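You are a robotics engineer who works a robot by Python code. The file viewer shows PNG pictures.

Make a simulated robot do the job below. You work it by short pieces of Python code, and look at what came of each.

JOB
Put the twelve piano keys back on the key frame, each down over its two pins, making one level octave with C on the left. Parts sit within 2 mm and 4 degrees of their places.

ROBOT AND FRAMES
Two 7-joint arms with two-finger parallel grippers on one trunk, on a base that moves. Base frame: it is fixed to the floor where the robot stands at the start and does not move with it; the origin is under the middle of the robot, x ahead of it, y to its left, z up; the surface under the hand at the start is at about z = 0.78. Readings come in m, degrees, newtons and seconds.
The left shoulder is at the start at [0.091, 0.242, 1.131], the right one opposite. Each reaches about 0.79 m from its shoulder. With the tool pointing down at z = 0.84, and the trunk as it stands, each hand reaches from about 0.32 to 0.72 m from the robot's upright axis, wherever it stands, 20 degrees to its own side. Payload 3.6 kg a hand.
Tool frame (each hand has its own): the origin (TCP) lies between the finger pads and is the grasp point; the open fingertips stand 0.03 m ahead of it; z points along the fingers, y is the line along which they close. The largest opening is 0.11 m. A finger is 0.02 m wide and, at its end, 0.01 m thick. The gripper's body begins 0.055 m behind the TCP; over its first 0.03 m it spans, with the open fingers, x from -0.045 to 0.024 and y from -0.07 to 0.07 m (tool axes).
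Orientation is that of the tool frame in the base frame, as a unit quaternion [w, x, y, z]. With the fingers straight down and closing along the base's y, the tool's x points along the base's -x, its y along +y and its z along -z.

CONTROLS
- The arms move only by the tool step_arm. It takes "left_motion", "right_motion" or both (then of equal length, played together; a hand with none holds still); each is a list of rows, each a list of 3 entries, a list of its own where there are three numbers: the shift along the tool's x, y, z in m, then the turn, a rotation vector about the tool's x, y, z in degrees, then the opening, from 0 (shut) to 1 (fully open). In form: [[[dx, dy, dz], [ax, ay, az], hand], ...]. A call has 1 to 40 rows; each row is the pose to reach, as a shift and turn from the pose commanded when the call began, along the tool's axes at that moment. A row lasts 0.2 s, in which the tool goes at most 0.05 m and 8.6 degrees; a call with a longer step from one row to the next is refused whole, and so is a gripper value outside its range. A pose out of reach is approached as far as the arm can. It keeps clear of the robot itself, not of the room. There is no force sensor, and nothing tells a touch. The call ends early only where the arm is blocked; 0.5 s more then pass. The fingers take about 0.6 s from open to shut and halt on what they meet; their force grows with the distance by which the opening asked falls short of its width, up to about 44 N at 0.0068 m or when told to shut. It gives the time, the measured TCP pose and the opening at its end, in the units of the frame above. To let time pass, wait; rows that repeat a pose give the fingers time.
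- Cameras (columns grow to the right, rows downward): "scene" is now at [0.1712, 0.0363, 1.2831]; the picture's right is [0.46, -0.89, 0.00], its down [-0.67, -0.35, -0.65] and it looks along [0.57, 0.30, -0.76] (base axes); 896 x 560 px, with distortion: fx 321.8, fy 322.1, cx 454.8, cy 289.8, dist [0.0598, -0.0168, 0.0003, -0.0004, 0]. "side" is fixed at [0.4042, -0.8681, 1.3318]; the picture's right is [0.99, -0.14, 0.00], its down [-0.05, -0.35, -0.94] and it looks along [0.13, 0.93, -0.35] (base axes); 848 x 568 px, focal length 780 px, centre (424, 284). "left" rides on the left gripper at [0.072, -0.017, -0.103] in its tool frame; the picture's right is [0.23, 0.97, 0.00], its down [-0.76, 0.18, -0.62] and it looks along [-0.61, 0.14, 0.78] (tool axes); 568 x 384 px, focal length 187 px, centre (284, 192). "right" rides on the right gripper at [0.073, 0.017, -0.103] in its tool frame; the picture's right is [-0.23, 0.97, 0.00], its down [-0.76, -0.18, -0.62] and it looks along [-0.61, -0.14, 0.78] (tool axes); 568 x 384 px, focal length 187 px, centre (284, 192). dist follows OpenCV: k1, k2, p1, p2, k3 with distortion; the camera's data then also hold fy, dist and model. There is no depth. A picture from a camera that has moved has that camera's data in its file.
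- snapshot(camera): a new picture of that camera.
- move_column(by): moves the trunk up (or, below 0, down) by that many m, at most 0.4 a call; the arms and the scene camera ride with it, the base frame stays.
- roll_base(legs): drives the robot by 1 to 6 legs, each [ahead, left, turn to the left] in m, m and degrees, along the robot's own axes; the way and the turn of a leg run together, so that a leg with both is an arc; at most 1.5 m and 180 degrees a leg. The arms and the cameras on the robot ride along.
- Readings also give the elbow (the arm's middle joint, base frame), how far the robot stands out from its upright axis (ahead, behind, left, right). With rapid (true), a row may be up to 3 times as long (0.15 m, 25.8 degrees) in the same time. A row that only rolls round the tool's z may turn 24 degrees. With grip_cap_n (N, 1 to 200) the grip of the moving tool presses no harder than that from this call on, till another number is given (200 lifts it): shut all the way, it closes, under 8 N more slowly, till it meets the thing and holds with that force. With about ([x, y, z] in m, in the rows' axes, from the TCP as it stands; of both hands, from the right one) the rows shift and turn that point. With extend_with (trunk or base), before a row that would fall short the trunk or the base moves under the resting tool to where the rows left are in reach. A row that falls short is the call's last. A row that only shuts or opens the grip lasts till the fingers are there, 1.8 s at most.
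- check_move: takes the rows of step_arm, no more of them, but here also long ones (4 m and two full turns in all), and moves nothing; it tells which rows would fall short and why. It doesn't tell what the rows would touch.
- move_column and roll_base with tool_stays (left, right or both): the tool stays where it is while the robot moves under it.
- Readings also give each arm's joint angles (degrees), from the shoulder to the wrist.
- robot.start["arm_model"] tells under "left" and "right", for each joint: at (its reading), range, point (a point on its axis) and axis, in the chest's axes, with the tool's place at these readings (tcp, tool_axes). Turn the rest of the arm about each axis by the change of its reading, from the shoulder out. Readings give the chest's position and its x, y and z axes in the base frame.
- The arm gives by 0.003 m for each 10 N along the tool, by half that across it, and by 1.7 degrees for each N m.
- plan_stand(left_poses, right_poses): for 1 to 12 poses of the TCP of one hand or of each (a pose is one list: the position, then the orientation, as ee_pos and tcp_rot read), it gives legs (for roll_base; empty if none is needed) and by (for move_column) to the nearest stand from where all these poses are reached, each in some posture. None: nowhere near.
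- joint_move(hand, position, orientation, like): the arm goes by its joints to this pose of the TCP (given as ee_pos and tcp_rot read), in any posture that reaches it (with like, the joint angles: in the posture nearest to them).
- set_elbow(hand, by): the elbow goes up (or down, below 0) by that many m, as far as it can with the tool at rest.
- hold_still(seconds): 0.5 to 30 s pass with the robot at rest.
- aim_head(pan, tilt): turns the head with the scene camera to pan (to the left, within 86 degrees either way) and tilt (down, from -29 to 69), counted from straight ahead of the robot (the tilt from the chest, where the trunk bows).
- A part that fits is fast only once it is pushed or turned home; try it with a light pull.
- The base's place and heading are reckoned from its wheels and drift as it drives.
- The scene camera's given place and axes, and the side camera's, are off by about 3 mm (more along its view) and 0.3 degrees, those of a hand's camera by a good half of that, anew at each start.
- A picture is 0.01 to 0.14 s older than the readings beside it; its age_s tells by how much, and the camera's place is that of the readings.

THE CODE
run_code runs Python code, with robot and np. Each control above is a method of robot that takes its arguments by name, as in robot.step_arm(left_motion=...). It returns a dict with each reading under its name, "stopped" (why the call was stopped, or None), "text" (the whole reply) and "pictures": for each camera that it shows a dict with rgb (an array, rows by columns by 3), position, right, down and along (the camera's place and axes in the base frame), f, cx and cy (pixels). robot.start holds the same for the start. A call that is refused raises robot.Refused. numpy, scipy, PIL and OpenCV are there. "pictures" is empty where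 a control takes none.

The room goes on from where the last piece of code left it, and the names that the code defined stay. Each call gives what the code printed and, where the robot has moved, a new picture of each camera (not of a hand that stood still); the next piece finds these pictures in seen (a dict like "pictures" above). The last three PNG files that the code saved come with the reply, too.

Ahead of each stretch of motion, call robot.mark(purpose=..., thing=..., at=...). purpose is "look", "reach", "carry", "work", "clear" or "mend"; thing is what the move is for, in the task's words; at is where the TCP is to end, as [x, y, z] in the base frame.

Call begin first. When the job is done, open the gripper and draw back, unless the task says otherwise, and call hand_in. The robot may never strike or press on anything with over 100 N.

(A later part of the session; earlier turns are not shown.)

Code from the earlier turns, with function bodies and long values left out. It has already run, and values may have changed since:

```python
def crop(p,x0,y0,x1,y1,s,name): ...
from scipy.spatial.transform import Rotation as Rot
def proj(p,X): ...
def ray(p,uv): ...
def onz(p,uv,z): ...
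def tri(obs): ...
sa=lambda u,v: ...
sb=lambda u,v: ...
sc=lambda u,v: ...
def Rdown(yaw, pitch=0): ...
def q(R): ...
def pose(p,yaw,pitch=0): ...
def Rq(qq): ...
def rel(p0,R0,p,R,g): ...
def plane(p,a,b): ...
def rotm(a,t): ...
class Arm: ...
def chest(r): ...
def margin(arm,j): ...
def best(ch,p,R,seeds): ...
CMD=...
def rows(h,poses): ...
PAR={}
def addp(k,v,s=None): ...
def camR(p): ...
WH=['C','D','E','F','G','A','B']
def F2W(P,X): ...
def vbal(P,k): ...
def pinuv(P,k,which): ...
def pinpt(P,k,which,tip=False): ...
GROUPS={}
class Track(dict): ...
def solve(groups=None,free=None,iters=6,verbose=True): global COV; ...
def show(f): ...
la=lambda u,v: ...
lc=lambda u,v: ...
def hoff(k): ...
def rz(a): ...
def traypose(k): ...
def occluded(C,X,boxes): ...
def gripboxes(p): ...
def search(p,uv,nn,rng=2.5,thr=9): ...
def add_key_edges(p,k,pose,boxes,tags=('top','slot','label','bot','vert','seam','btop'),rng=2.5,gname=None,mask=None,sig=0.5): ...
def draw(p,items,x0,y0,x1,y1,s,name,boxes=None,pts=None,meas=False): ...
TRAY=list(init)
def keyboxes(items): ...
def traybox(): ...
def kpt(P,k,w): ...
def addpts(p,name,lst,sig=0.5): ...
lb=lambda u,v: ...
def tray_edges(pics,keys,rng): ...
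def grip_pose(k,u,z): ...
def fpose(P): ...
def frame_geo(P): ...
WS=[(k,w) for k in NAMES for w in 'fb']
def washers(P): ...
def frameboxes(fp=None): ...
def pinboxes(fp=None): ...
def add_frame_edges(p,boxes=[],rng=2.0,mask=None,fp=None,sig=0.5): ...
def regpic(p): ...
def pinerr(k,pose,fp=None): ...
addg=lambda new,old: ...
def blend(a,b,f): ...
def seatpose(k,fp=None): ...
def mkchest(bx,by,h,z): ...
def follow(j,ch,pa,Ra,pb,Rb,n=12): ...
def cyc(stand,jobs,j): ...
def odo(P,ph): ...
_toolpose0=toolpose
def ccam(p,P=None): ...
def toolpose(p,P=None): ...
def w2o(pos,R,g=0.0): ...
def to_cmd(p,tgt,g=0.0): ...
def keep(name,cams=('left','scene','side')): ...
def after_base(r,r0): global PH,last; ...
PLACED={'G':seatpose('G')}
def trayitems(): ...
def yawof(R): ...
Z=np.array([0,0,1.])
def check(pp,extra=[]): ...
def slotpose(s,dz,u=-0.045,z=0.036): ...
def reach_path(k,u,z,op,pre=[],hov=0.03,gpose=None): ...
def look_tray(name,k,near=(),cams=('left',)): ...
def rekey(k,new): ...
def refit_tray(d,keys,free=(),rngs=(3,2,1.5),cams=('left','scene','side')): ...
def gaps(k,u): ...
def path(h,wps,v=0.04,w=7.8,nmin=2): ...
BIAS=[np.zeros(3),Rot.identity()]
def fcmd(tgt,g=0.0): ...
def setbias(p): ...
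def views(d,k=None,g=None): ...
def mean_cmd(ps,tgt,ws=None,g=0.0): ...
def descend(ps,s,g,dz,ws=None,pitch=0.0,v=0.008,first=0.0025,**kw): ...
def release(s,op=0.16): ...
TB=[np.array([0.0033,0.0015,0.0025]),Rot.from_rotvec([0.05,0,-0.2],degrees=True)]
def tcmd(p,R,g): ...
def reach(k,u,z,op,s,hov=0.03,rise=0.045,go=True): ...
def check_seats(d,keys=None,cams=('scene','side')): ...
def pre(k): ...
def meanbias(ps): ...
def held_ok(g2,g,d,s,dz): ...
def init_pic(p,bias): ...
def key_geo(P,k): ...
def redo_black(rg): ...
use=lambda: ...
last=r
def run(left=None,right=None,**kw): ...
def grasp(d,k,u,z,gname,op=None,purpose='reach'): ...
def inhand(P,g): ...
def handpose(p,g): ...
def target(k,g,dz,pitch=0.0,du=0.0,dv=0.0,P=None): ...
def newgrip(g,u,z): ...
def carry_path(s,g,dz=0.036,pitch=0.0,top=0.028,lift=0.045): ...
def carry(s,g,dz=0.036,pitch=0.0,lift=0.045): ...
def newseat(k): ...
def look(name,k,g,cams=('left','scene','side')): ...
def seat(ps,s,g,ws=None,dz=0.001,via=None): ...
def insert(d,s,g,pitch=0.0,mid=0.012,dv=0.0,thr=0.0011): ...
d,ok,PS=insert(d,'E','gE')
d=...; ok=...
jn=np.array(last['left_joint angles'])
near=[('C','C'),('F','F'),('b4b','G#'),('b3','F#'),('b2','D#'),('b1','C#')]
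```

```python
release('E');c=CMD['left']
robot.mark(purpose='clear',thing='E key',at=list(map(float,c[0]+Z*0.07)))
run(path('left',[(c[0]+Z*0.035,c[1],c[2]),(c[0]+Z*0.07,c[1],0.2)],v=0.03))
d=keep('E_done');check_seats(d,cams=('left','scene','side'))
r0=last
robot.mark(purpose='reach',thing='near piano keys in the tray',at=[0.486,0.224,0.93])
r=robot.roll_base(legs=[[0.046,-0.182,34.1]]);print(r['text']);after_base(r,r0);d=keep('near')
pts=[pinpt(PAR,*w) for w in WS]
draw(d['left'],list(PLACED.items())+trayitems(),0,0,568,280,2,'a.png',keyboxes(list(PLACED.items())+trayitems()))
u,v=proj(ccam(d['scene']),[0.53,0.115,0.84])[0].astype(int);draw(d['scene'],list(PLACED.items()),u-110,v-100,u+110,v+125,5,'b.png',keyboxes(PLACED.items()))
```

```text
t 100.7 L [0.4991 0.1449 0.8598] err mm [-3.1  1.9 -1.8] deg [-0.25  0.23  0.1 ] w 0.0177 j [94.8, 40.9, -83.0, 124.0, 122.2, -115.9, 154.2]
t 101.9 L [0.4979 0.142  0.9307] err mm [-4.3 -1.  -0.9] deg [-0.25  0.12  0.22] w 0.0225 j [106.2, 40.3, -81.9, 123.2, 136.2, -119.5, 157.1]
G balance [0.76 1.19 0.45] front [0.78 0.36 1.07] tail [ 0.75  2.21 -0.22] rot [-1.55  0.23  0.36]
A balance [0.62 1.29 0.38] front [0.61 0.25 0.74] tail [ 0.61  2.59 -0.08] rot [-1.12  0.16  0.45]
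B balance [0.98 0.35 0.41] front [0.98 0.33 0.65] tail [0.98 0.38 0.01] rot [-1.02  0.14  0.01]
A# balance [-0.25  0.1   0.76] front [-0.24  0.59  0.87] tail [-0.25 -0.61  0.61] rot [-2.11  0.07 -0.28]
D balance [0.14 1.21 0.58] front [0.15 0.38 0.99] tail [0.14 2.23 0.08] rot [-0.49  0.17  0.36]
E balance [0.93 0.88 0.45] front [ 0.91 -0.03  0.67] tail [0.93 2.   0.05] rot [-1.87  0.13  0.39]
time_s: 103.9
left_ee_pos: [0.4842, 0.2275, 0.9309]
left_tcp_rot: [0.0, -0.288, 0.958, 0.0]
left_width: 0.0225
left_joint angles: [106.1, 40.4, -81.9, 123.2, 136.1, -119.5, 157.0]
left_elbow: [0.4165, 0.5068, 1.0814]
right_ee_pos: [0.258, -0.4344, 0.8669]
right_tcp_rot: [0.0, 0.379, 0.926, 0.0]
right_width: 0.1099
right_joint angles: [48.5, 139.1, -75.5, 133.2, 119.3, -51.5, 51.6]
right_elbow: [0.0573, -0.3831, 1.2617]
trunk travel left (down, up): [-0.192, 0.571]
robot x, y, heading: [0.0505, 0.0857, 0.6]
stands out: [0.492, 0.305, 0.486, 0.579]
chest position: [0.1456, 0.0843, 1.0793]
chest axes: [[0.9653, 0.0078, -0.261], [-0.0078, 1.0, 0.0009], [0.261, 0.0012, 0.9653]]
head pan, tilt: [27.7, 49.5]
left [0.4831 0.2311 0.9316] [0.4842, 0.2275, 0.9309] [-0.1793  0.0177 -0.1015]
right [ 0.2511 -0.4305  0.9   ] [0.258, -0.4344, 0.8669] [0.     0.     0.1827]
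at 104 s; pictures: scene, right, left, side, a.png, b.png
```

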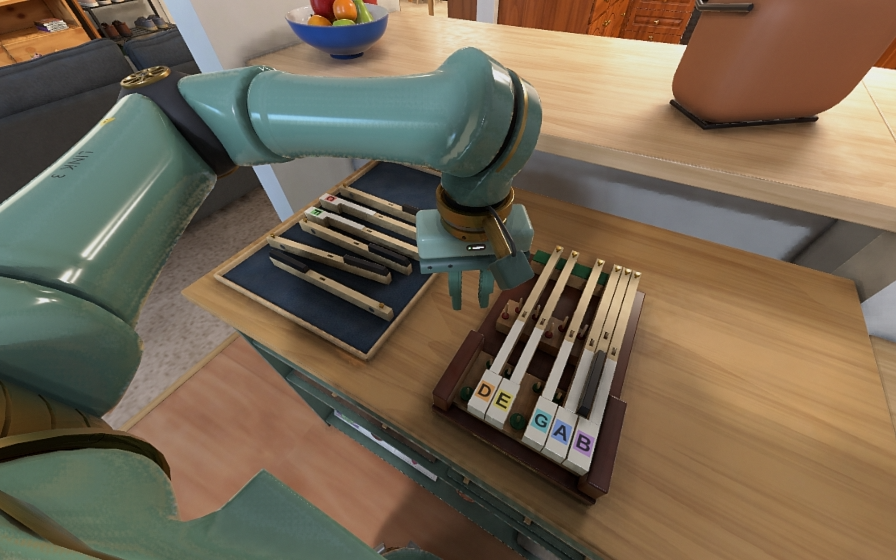

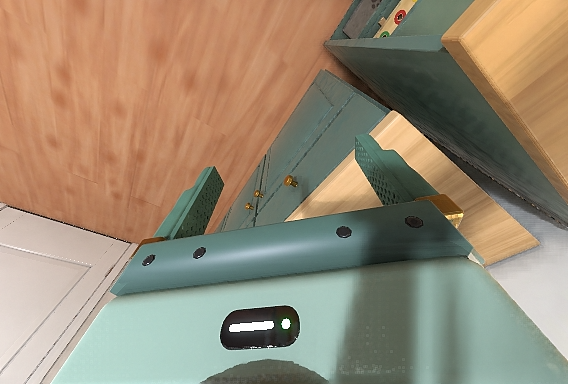

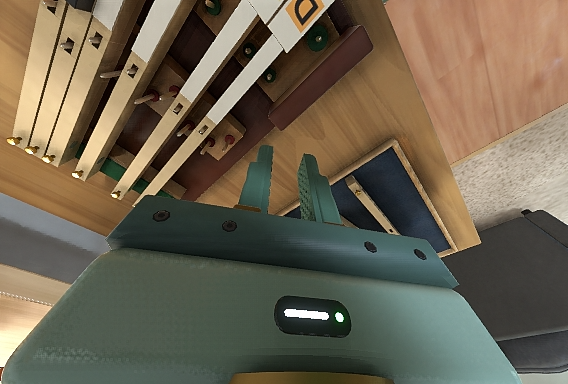

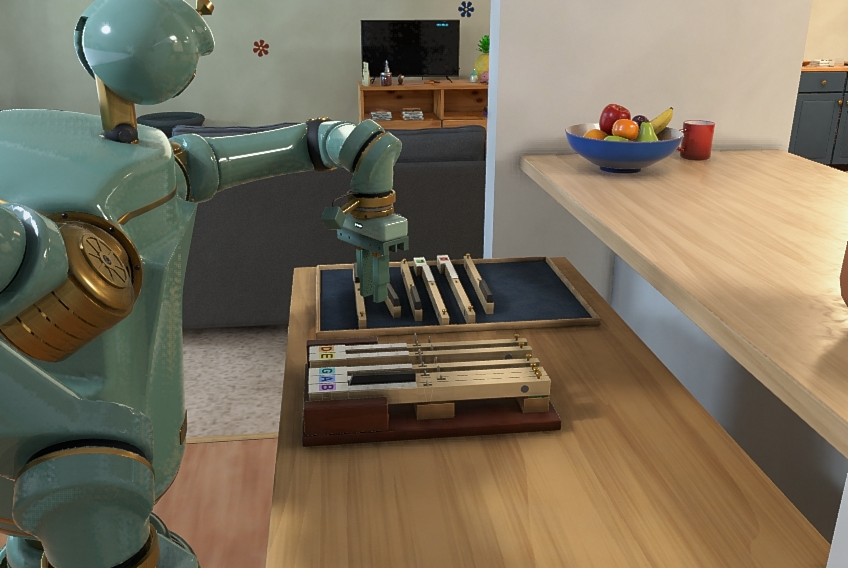

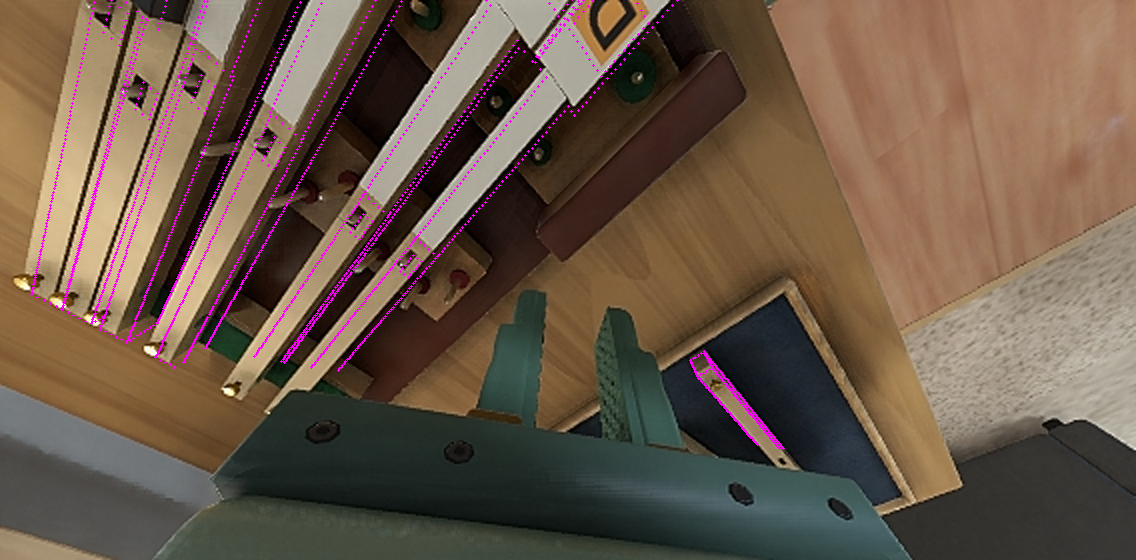

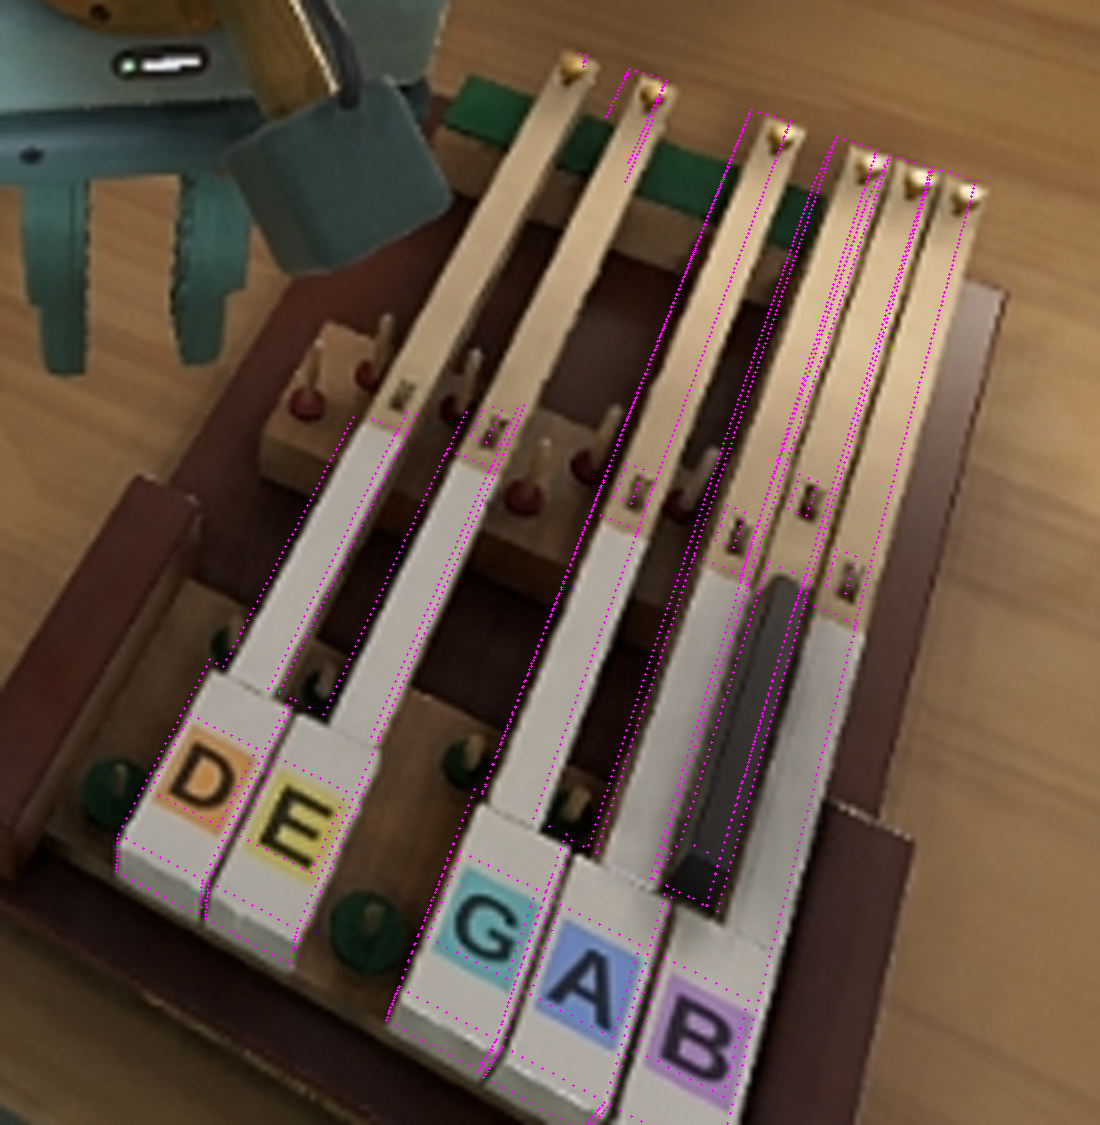

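```python
for k in PLACED: newseat(k)
for n in[n for n in GROUPS if n.startswith('E_done')]: GROUPS.pop(n)
def check_seats(d,keys=None,cams=('scene','side'),quiet=False):
    name=d['left']['name'][:-5];keys=keys or list(PLACED)
    for it,rg in enumerate((2.5,2,1.5)):
        kb=keyboxes(PLACED.items())
        for c in cams:
            add_frame_edges(d[c],kb,rg)
            for kk,sp in PLACED.items(): add_key_edges(d[c],kk,sp,kb+frameboxes(),rng=rg)
        solve([n for n in GROUPS if any(n.startswith(f'{name}_{c}:') for c in cams) and n.split(':')[1] in list(PLACED)+['frame']],free=lambda n:n.startswith(name+'_') or(it>0 and n.split(':')[0] in['s'+k for k in keys]),iters=2,verbose=False)
    if not quiet:
        for k in keys: pinerr(k,PLACED[k])
pf=d['left'];ps=d['scene']
u,v=proj(ccam(ps),[0.53,0.115,0.84])[0].astype(int);sx=lambda a,b:(u-110+a/5,v-100+b/5)
mp=[(ps,('C','b',0),sx(309,402)),(ps,('F','b',0),sx(524,496)),(ps,('F','f',0),sx(366,932)),(ps,('F#','b',0),sx(588,466)),(pf,('C','b',0),(458/2,279/2)),(pf,('C','f',0),(635/2,77/2)),(pf,('F','b',0),(347/2,179/2))]
GROUPS['tmp']=lambda P:np.concatenate([proj(ccam(p,P),pinpt(P,*i))[0]-uv for p,i,uv in mp])
solve(['tmp'],free=lambda n:n.startswith('odo2'));GROUPS.pop('tmp')
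for it,rg in enumerate((3,2.5,2,1.5)):
    kb=keyboxes(PLACED.items());tb=keyboxes(trayitems())+traybox()
    for c in('left','scene'):
        add_frame_edges(d[c],kb,rg)
        for kk,sp in PLACED.items(): add_key_edges(d[c],kk,sp,kb+frameboxes(),rng=rg)
        for kk in TRAY: add_key_edges(d[c],kk,traypose(kk),tb,rng=rg)
    solve([n for n in GROUPS if n.startswith('near_')],free=lambda n:n.startswith('near_') or n.startswith('odo2') or(it>1 and n[0]=='s' and ':' in n),iters=2,verbose=rg==1.5)
show(lambda n:n.startswith('odo') or n.startswith('near_'))
for k in PLACED: pinerr(k,PLACED[k])
t,R=_toolpose0(pf,PAR);CMD['left']=(t,Rot.from_matrix(R),CMD['left'][2]);pf['cmd']=CMD['left']
BIAS[:]=[np.zeros(3),Rot.identity()];TB[:]=[np.array([0,0,0.001]),Rot.identity()]
def reach(k,u,z,op,s,hov=0.03,rise=0.045,go=True):
    g,gR=grip_pose(k,u,z);p0,R0,g0=CMD['left'];c=tcmd(g+Z*hov,gR,op);m=Rot.from_rotvec(0.5*(R0.inv()*c[1]).as_rotvec())
    mid=(p0+c[0])/2;mid[2]=max(p0[2]+rise+0.012,c[0][2]+0.04) if rise else p0[2]-0.01
    wp=[(mid,R0*m,op),(c[0]+Z*0.03,c[1],op),c];v=[0.044,0.044,0.018]
    if rise: wp=[(p0+Z*rise,R0,g0)]+wp;v=[0.028]+v
    pp=path('left',wp,v=v);sp_=slotpose(s,0.036,u,z+0.03)
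    ok=check(pp,[tcmd(g,gR,0),tcmd(g+Z*0.08,gR,0),fcmd((sp_[0]+Z*0.03,sp_[1])),fcmd((sp_[0]-Z*0.036,sp_[1]))])
    if ok and go:
        robot.mark(purpose='reach',thing=(k if k in WH else 'sharp')+' key',at=list(map(float,c[0]-Z*hov)));run(pp)
    return ok,pp
def views(d,k=None,g=None):
    if k: hp=handpose(d['left'],g);it=[(k,hp)];draw(d['left'],it,134,0,434,260,4,'a.png',keyboxes(it+list(PLACED.items())),meas=True)
    else: crop(d['left'],134,0,434,260,4,'a.png')
    u,v=proj(ccam(d['scene']),[0.51,0.115,0.84])[0].astype(int);crop(d['scene'],u-125,v-130,u+125,v+140,4,'b.png');crop(d['side'],300,315,560,425,5,'c.png')
ok,pp=reach('C',-0.041,0.006,0.2,'C',rise=0)
if ok: d=pre('C')
```

```text
{'tmp': (14, 0.38)}
{'near_left:frame': (116, 0.28), 'near_scene:frame': (93, 0.28), 'near_left:G': (166, 0.09), 'near_left:A': (161, 0.15), 'near_left:B': (89, 0.25), 'near_left:A#': (96, 0.23), 'near_left:D': (141, 0.11), 'near_left:E': (165, 0.1), 'near_left:b1': (27, 0.2), 'near_scene:G': (133, 0.19), 'near_scene:A': (142, 0.37), 'near_scene:B': (143, 0.3), 'near_scene:A#': (102, 0.84), 'near_scene:D': (80, 0.21), 'near_scene:E': (101, 0.3), 'near_scene:b1': (112, 0.12), 'near_scene:b2': (113, 0.15), 'near_scene:b3': (101, 0.11), 'near_scene:F': (89, 0.13), 'near_scene:C': (74, 0.16), 'near_scene:b4b': (51, 0.17)}
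odo1.x=0.81(0.00)  odo1.y=-2.61(0.00)  odo1.z=-0.17(0.00)  odo1.a=-3.06(0.00)  odo2.x=2.64(0.74)  odo2.y=-2.21(0.81)  odo2.z=0.26(0.60)  odo2.a=-0.57(0.82)  near_left.t0=0.51(0.72)  near_left.r0=0.01(0.86)  near_left.t1=-0.06(0.68)  near_left.r1=0.53(0.74)  near_left.t2=0.36(0.64)  near_left.r2=-0.17(0.77)  near_scene.t0=0.54(0.72)  near_scene.r0=0.98(0.65)  near_scene.t1=-0.48(0.69)  near_scene.r1=0.96(0.65)  near_scene.t2=-0.56(0.65)  near_scene.r2=-0.34(0.68)
G balance [-0.04  0.25  0.87] front [-0.04  0.66  0.91] tail [-0.04 -0.25  0.79] rot [ 0.58  0.03 -0.17]
A balance [-0.23  0.43  0.73] front [-0.23  0.62  0.65] tail [-0.23  0.2   0.83] rot [ 0.64 -0.04 -0.08]
B balance [ 0.13 -0.33  0.5 ] front [0.14 0.06 0.65] tail [ 0.13 -0.82  0.4 ] rot [ 0.73  0.04 -0.17]
A# balance [0.03 0.15 0.61] front [0.03 0.54 0.63] tail [ 0.03 -0.42  0.59] rot [ 0.62  0.01 -0.23]
D balance [-0.46 -0.01  0.84] front [-0.47  0.47  0.89] tail [-0.46 -0.61  0.79] rot [-0.12  0.02 -0.21]
E balance [-0.02  0.1   0.58] front [-0.01  0.29  0.49] tail [-0.02 -0.13  0.71] rot [ 0.42 -0.05 -0.08]
20 every row is in reach
t 108.1 L [0.6688 0.5701 0.8497] err mm [ 2.3  0.7 -1.6] deg [-0.24 -0.08 -0.15] w 0.0225 j [77.1, 41.9, -32.3, 53.9, 99.1, -133.1, -46.6]
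G balance [-0.21  0.01  1.08] front [-0.22  0.37  1.19] tail [-0.21 -0.43  0.99] rot [-0.88  0.03 -0.15]
A balance [-0.22  0.7   0.53] front [-0.22  0.76  0.49] tail [-0.22  0.62  0.59] rot [ 0.75 -0.02 -0.03]
B balance [ 0.02 -0.35  0.9 ] front [0.04 0.02 1.  ] tail [ 0.02 -0.8   0.77] rot [-0.02  0.04 -0.16]
A# balance [-0.05  0.53  0.45] front [-0.04  1.14  0.72] tail [-0.05 -0.36  0.07] rot [ 1.18  0.15 -0.35]
D balance [-0.62  0.02  1.07] front [-0.62  0.49  1.16] tail [-0.62 -0.58  0.97] rot [-0.66  0.04 -0.21]
E balance [-0.32 -0.21  1.09] front [-0.31 -0.09  1.05] tail [-0.32 -0.37  1.07] rot [-0.84  0.01 -0.05]
{'C_pre_scene:frame': (120, 0.29), 'C_pre_scene:G': (133, 0.2), 'C_pre_scene:A': (145, 0.34), 'C_pre_scene:B': (143, 0.33), 'C_pre_scene:A#': (102, 0.88), 'C_pre_scene:D': (126, 0.17), 'C_pre_scene:E': (125, 0.24), 'C_pre_left:b3': (143, 0.28), 'C_pre_left:F': (169, 0.29), 'C_pre_left:C': (130, 0.24), 'C_pre_left:b4b': (105, 0.09)}
tool in key axes [-43.01   1.24  66.71] rot [ 0.1  -0.26 -0.07]
at 108 s; pictures: scene, left, side, b.png, c.png, a.png
```

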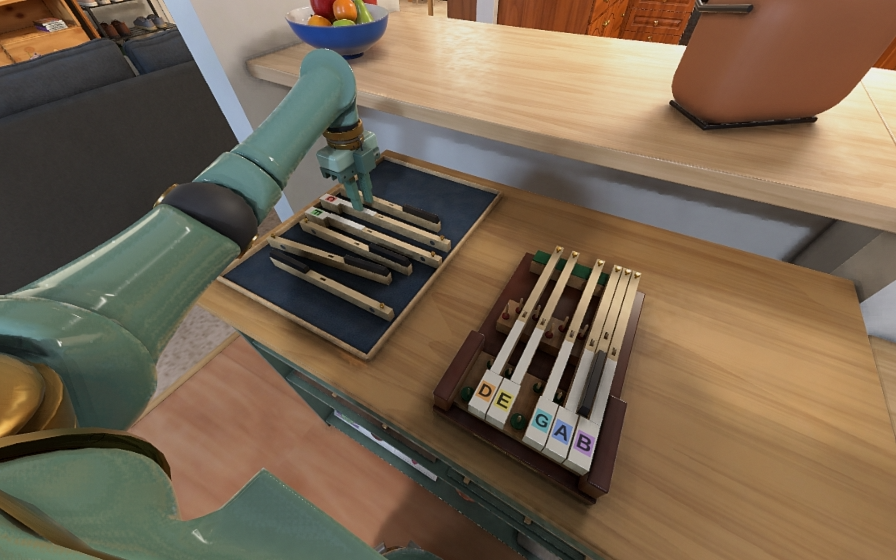

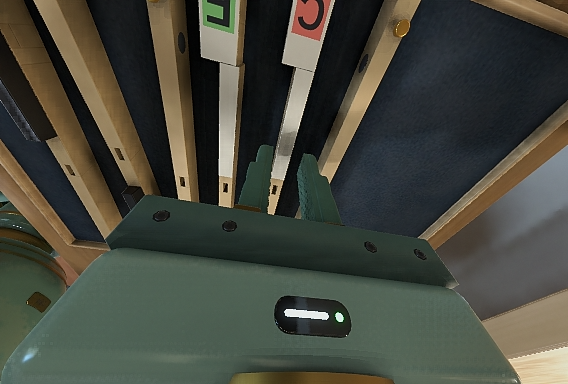

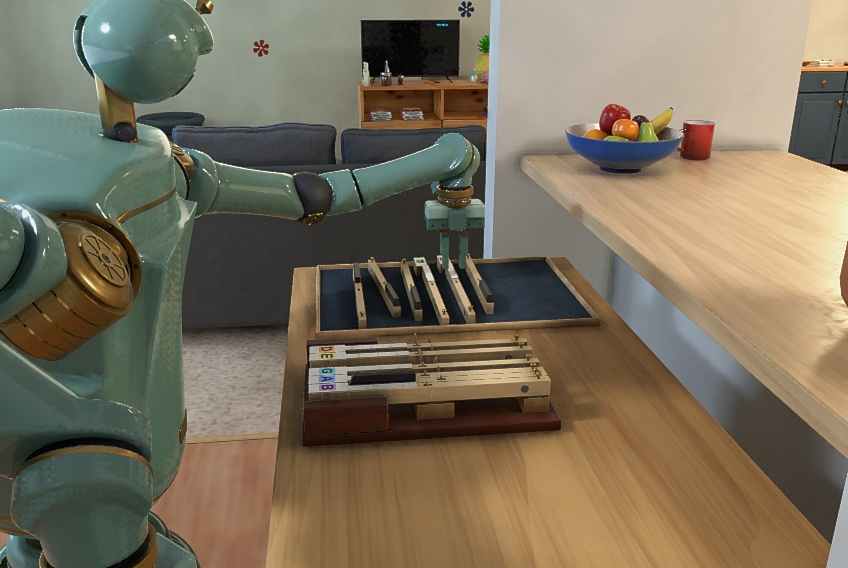

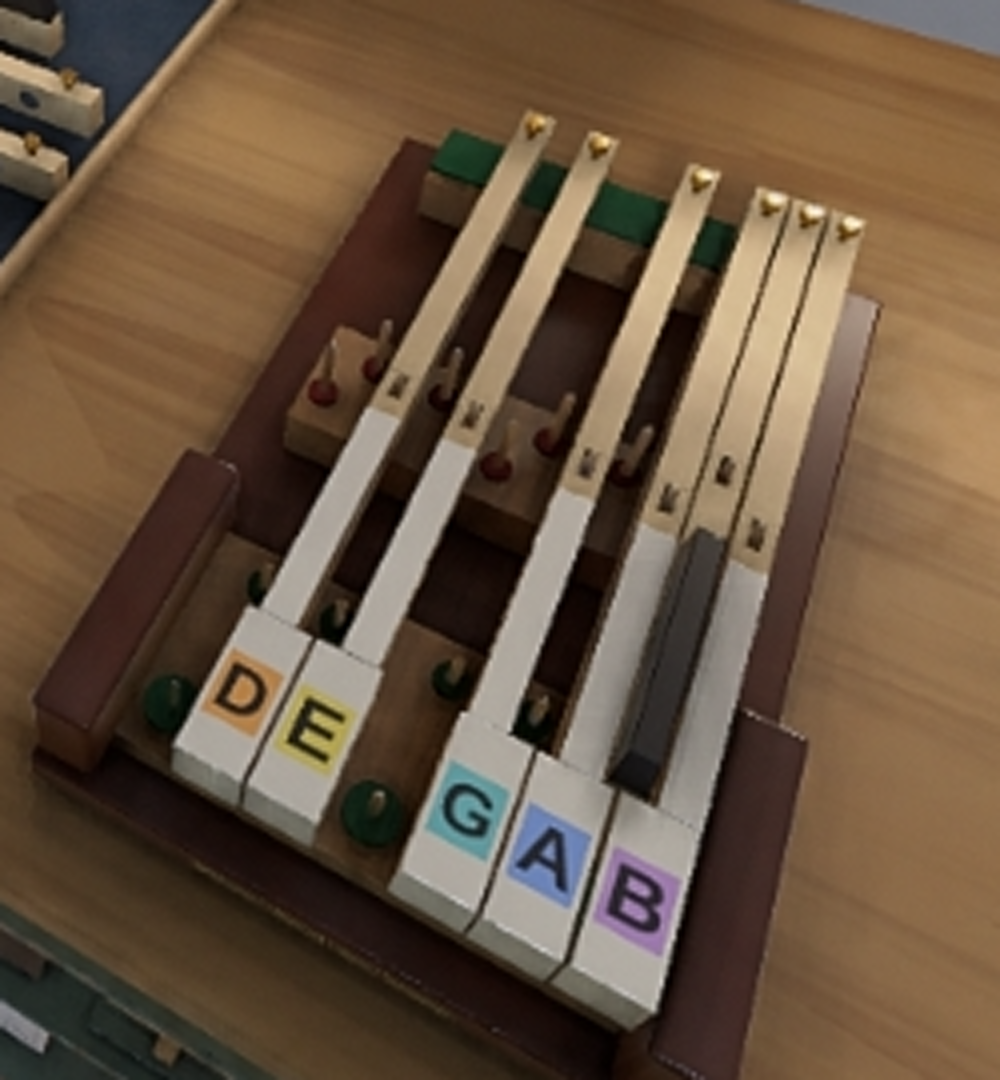

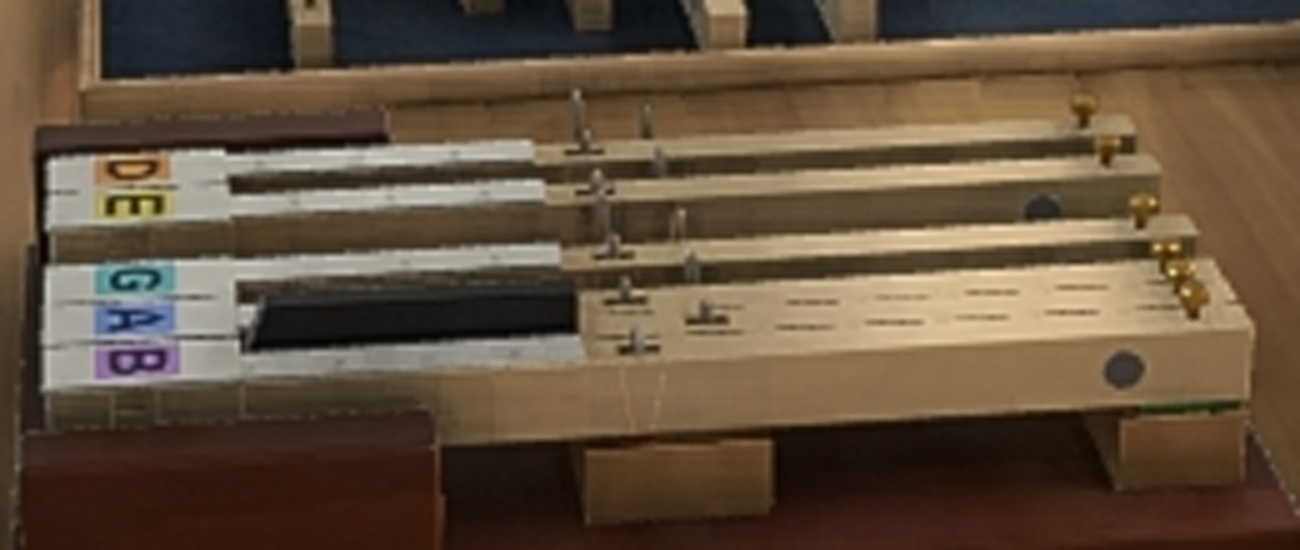

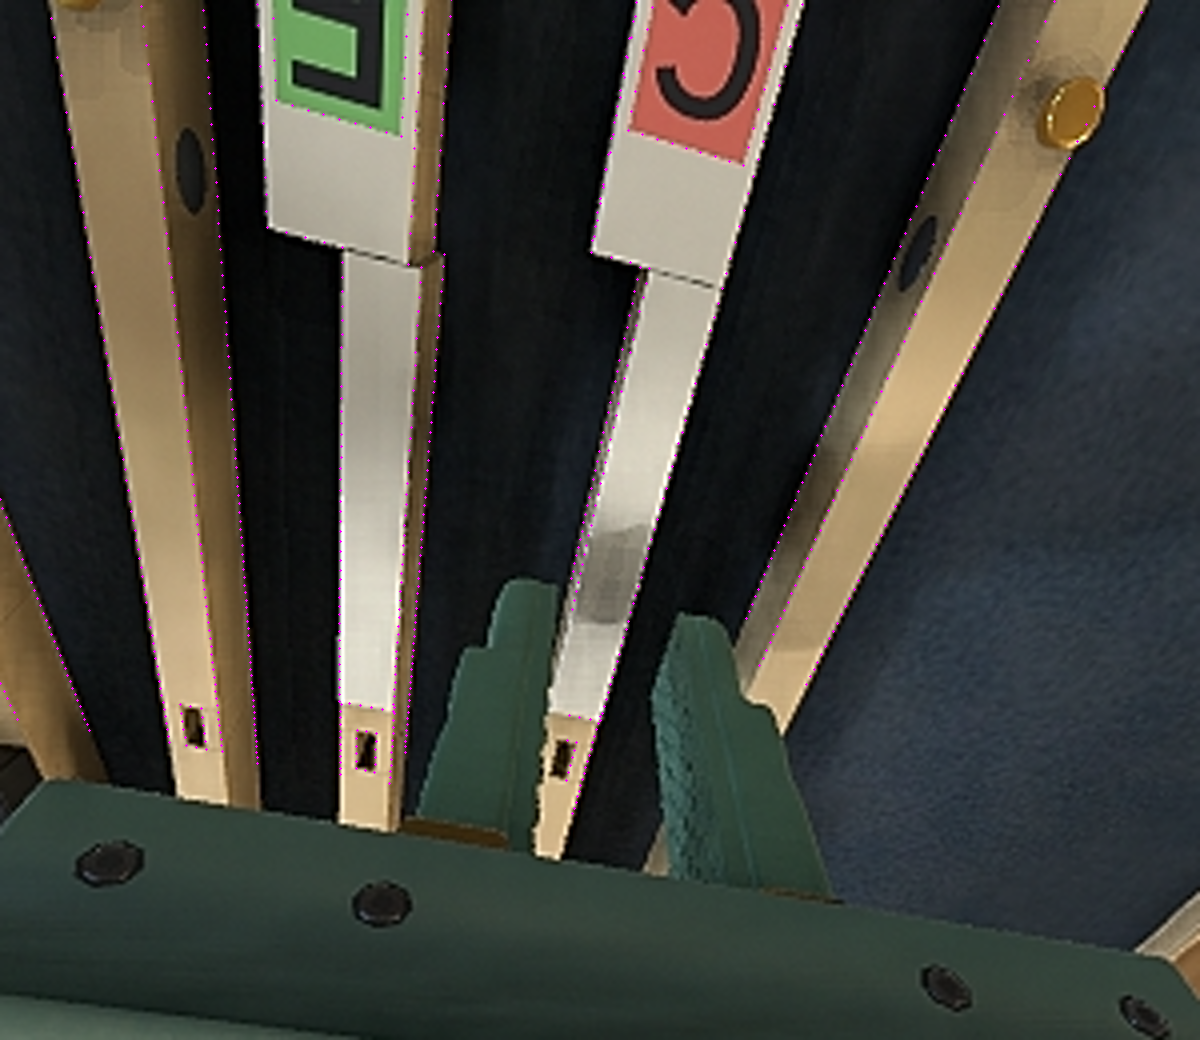

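```python
import inspect
grasp(d,'C',-0.041,0.006,'gC')
```

```text
4 every row is in reach
t 109.3 L [0.6675 0.5678 0.8219] err mm [2.3 0.4 1.4] deg [-0.18 -0.01 -0.05] w 0.0225 j [74.0, 41.2, -32.3, 53.5, 94.9, -127.7, -49.9]
t 109.8 L [0.6667 0.5681 0.8195] err mm [ 1.5  0.7 -1. ] deg [-0.18 -0.01 -0.05] w 0.0118 j [74.1, 41.2, -32.2, 53.2, 94.8, -127.5, -50.3]
{'gC_left:C': (112, 0.2)}
gC:u=-41.36(0.09)  gC:z=35.98(0.39)  gC:v=0.02(0.11)  gC:rx=-0.28(4.88)  gC:ry=3.31(5.28)  gC:rz=0.83(1.26)
at 110 s; pictures: scene, left, side
```

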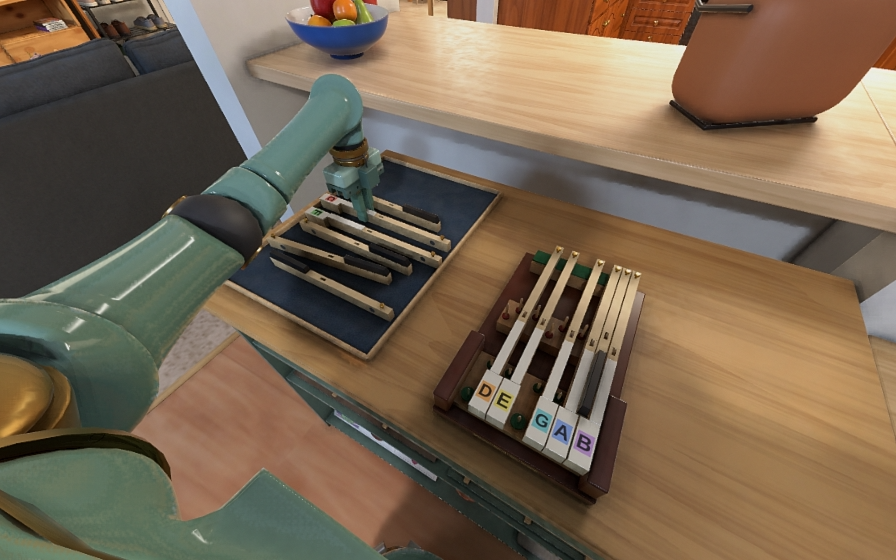

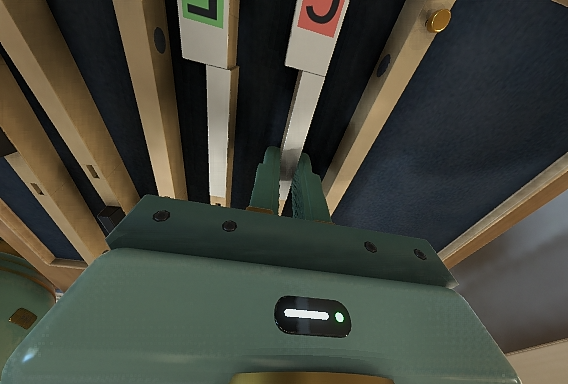

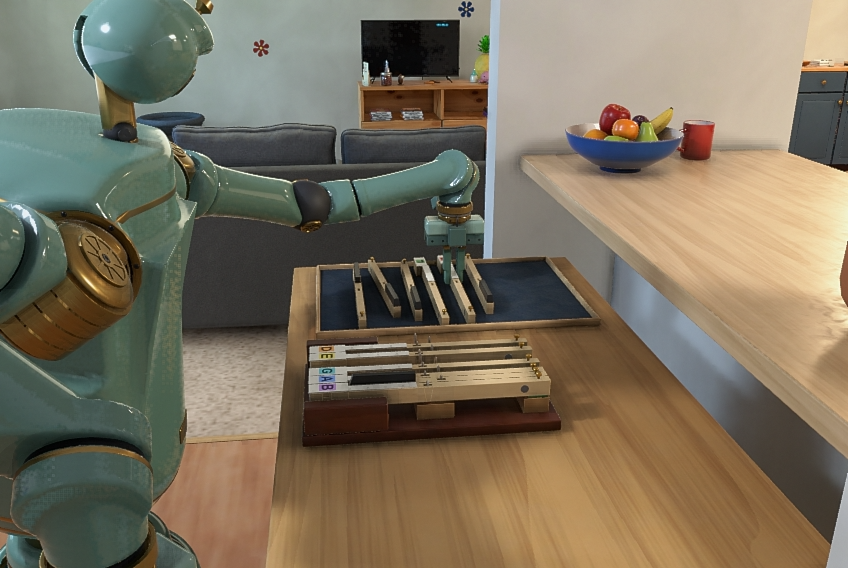

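```python
d=carry('C','gC')
```

```text
18 every row is in reach
t 113.8 L [0.5012 0.1945 0.8932] err mm [ 1.2 -0.9 -1.1] deg [ 0.1  -0.04 -0.09] w 0.0118 j [101.1, 33.5, -84.0, 117.5, 127.8, -116.8, 121.4]
C_over {'left:frame': 0.31, 'left:C': 0.24, 'left:G': 0.25, 'left:A': 0.22, 'left:B': 0.12, 'left:A#': 0.24, 'left:D': 0.26, 'left:E': 0.26, 'scene:C': 0.19, 'side:C': 0.47}
gC:u=-41.52(0.05)  gC:z=35.81(0.18)  gC:v=-0.14(0.10)  gC:rx=0.94(4.28)  gC:ry=1.25(1.32)  gC:rz=-0.88(1.11)
C balance [-0.21  0.43 36.69] front [-0.22  0.8  36.31] tail [-0.21 -0.04 37.13] rot [ 0.21 -0.15 -0.16]
   D balance [-0.63  0.19  0.97] front [-0.63  0.49  1.04] tail [-0.63 -0.18  0.9 ] rot [-0.41  0.03 -0.13]
at 114 s; pictures: scene, left, side, a.png, b.png, c.png
```

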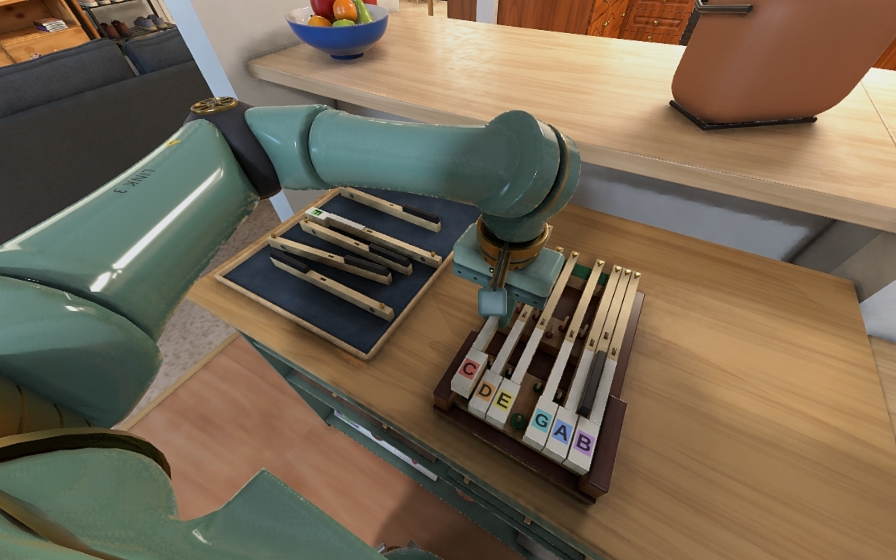

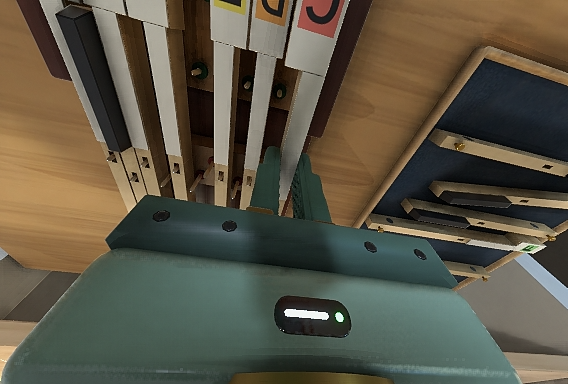

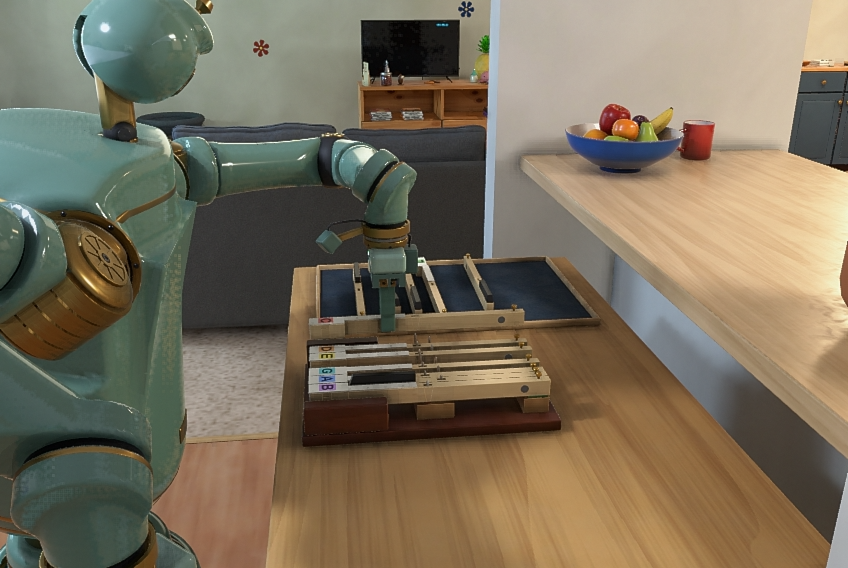

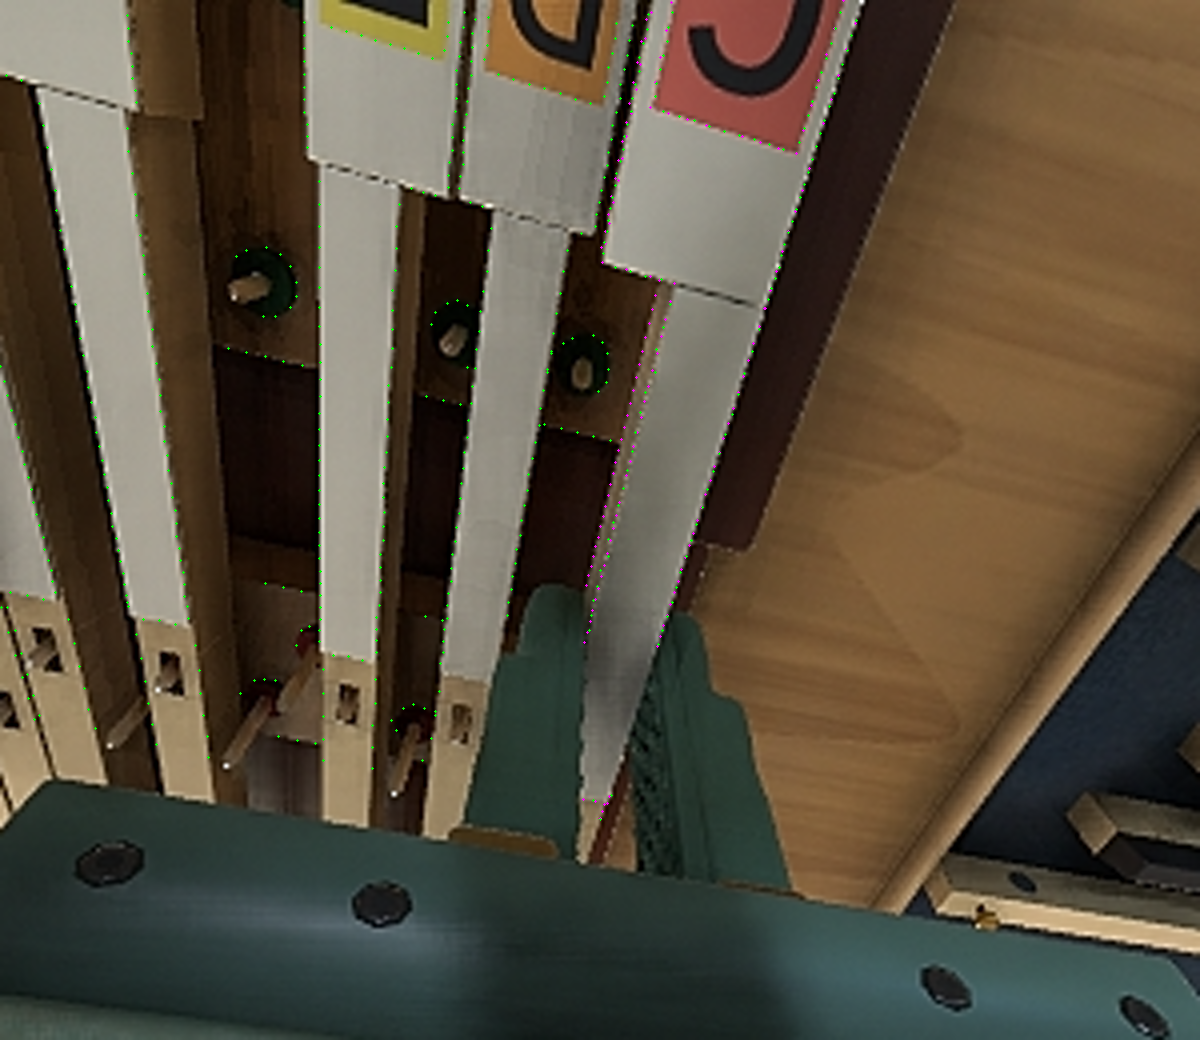

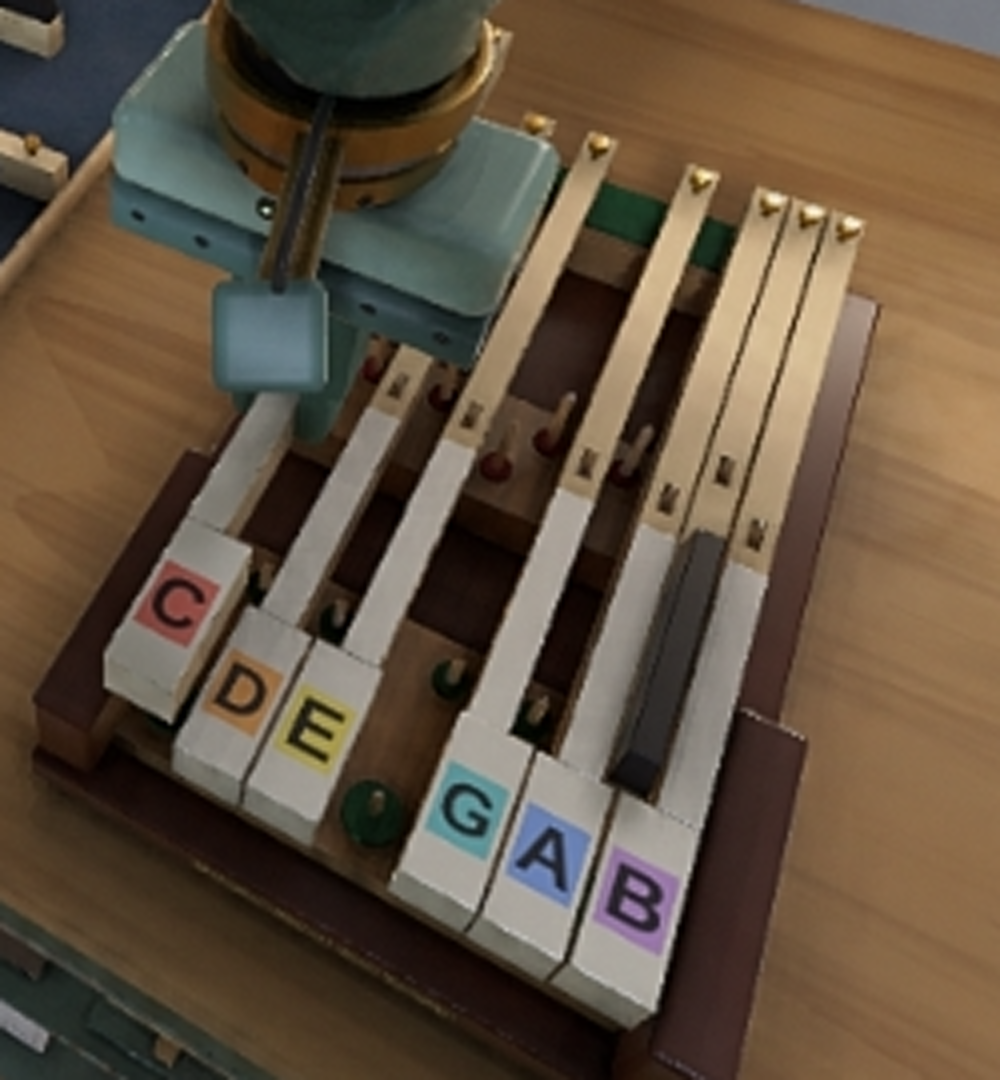

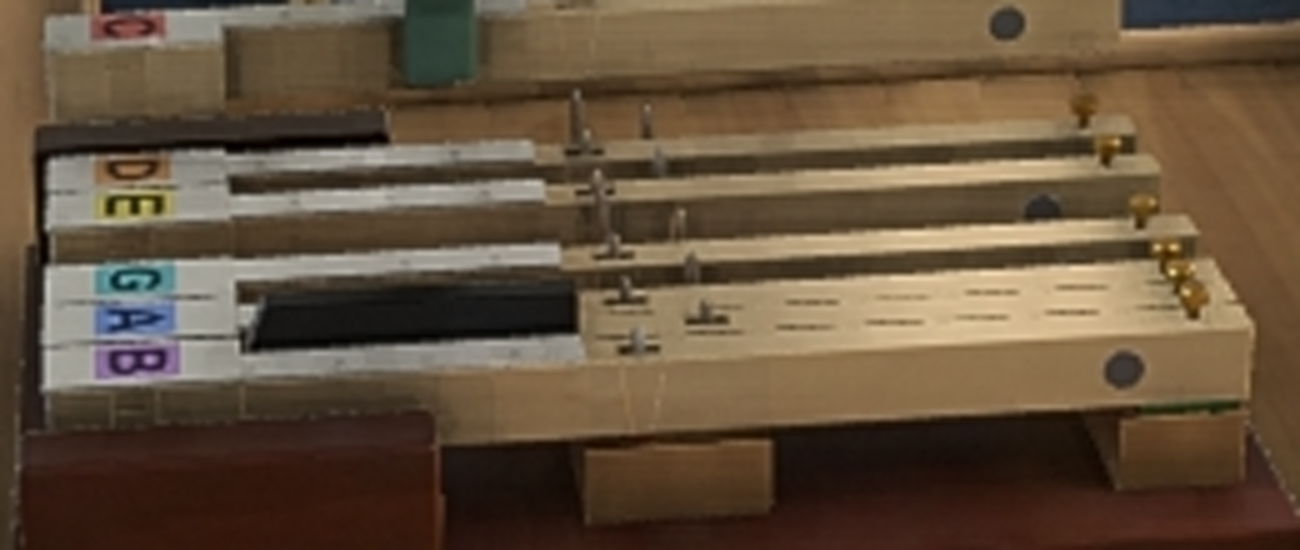

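```python
setbias(d['left']);print(BIAS)
d,ok,PS=insert(d,'C','gC')
if ok:
    d,ok=seat(PS,'C','gC')
views(d,'C','gC')
```

```text
bias [ 0.4483 -0.585  -0.3992] [-0.1427  0.0388  0.0653]
[array([ 0.0004, -0.0006, -0.0004]), Rotation.from_matrix(array([[ 1.    , -0.0011,  0.0007],
                            [ 0.0011,  1.    ,  0.0025],
                            [-0.0007, -0.0025,  1.    ]]))]
C balance [-0.21  0.43 36.69] front [-0.22  0.8  36.31] tail [-0.21 -0.04 37.13] rot [ 0.21 -0.15 -0.16]
t 115.3 L [0.5005 0.1966 0.8698] err mm [0.2 1.6 0.1] deg [-0.15 -0.19 -0.25] w 0.0118 j [97.3, 33.7, -84.4, 117.6, 122.8, -114.9, 119.9]
C_mid {'left:frame': 0.34, 'left:C': 0.22, 'left:G': 0.22, 'left:A': 0.14, 'left:B': 0.12, 'left:A#': 0.3, 'left:D': 0.28, 'left:E': 0.28, 'scene:C': 0.23, 'side:C': 0.43}
gC2:u=-41.49(0.05)  gC2:z=35.96(0.17)  gC2:v=0.01(0.10)  gC2:rx=-3.00(4.42)  gC2:ry=-1.83(1.37)  gC2:rz=-0.93(1.04)
C balance [-0.17  0.11 11.53] front [-0.17  0.41 10.89] tail [-0.17 -0.26 12.37] rot [-0.53 -0.29 -0.13]
   D balance [-0.65  0.25  0.91] front [-0.65  0.5   0.88] tail [-0.65 -0.06  0.96] rot [-0.1  -0.02 -0.11]
on pin True
t 116.3 L [0.5006 0.1955 0.8584] err mm [ 0.2  0.7 -0.6] deg [-0.3  -0.36 -0.2 ] w 0.0118 j [95.8, 33.7, -84.7, 117.5, 120.7, -114.2, 119.3]
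C_seat {'left:frame': 0.37, 'left:C': 0.29, 'left:G': 0.2, 'left:A': 0.11, 'left:B': 0.14, 'left:A#': 0.32, 'left:D': 0.24, 'left:E': 0.25, 'scene:C': 0.4, 'side:C': 0.4}
gC3:u=-41.46(0.05)  gC3:z=36.06(0.17)  gC3:v=0.05(0.10)  gC3:rx=-2.12(4.48)  gC3:ry=-2.63(1.39)  gC3:rz=-1.56(1.09)
C balance [-0.16  0.16  1.24] front [-0.17  0.57  0.44] tail [-0.16 -0.35  2.3 ] rot [-0.59 -0.36 -0.18]
   D balance [-0.69  0.1   0.9 ] front [-0.69  0.39  0.88] tail [-0.69 -0.26  0.93] rot [-0.69 -0.01 -0.13]
seated True
at 116 s; pictures: scene, left, side, a.png, b.png, c.png
```

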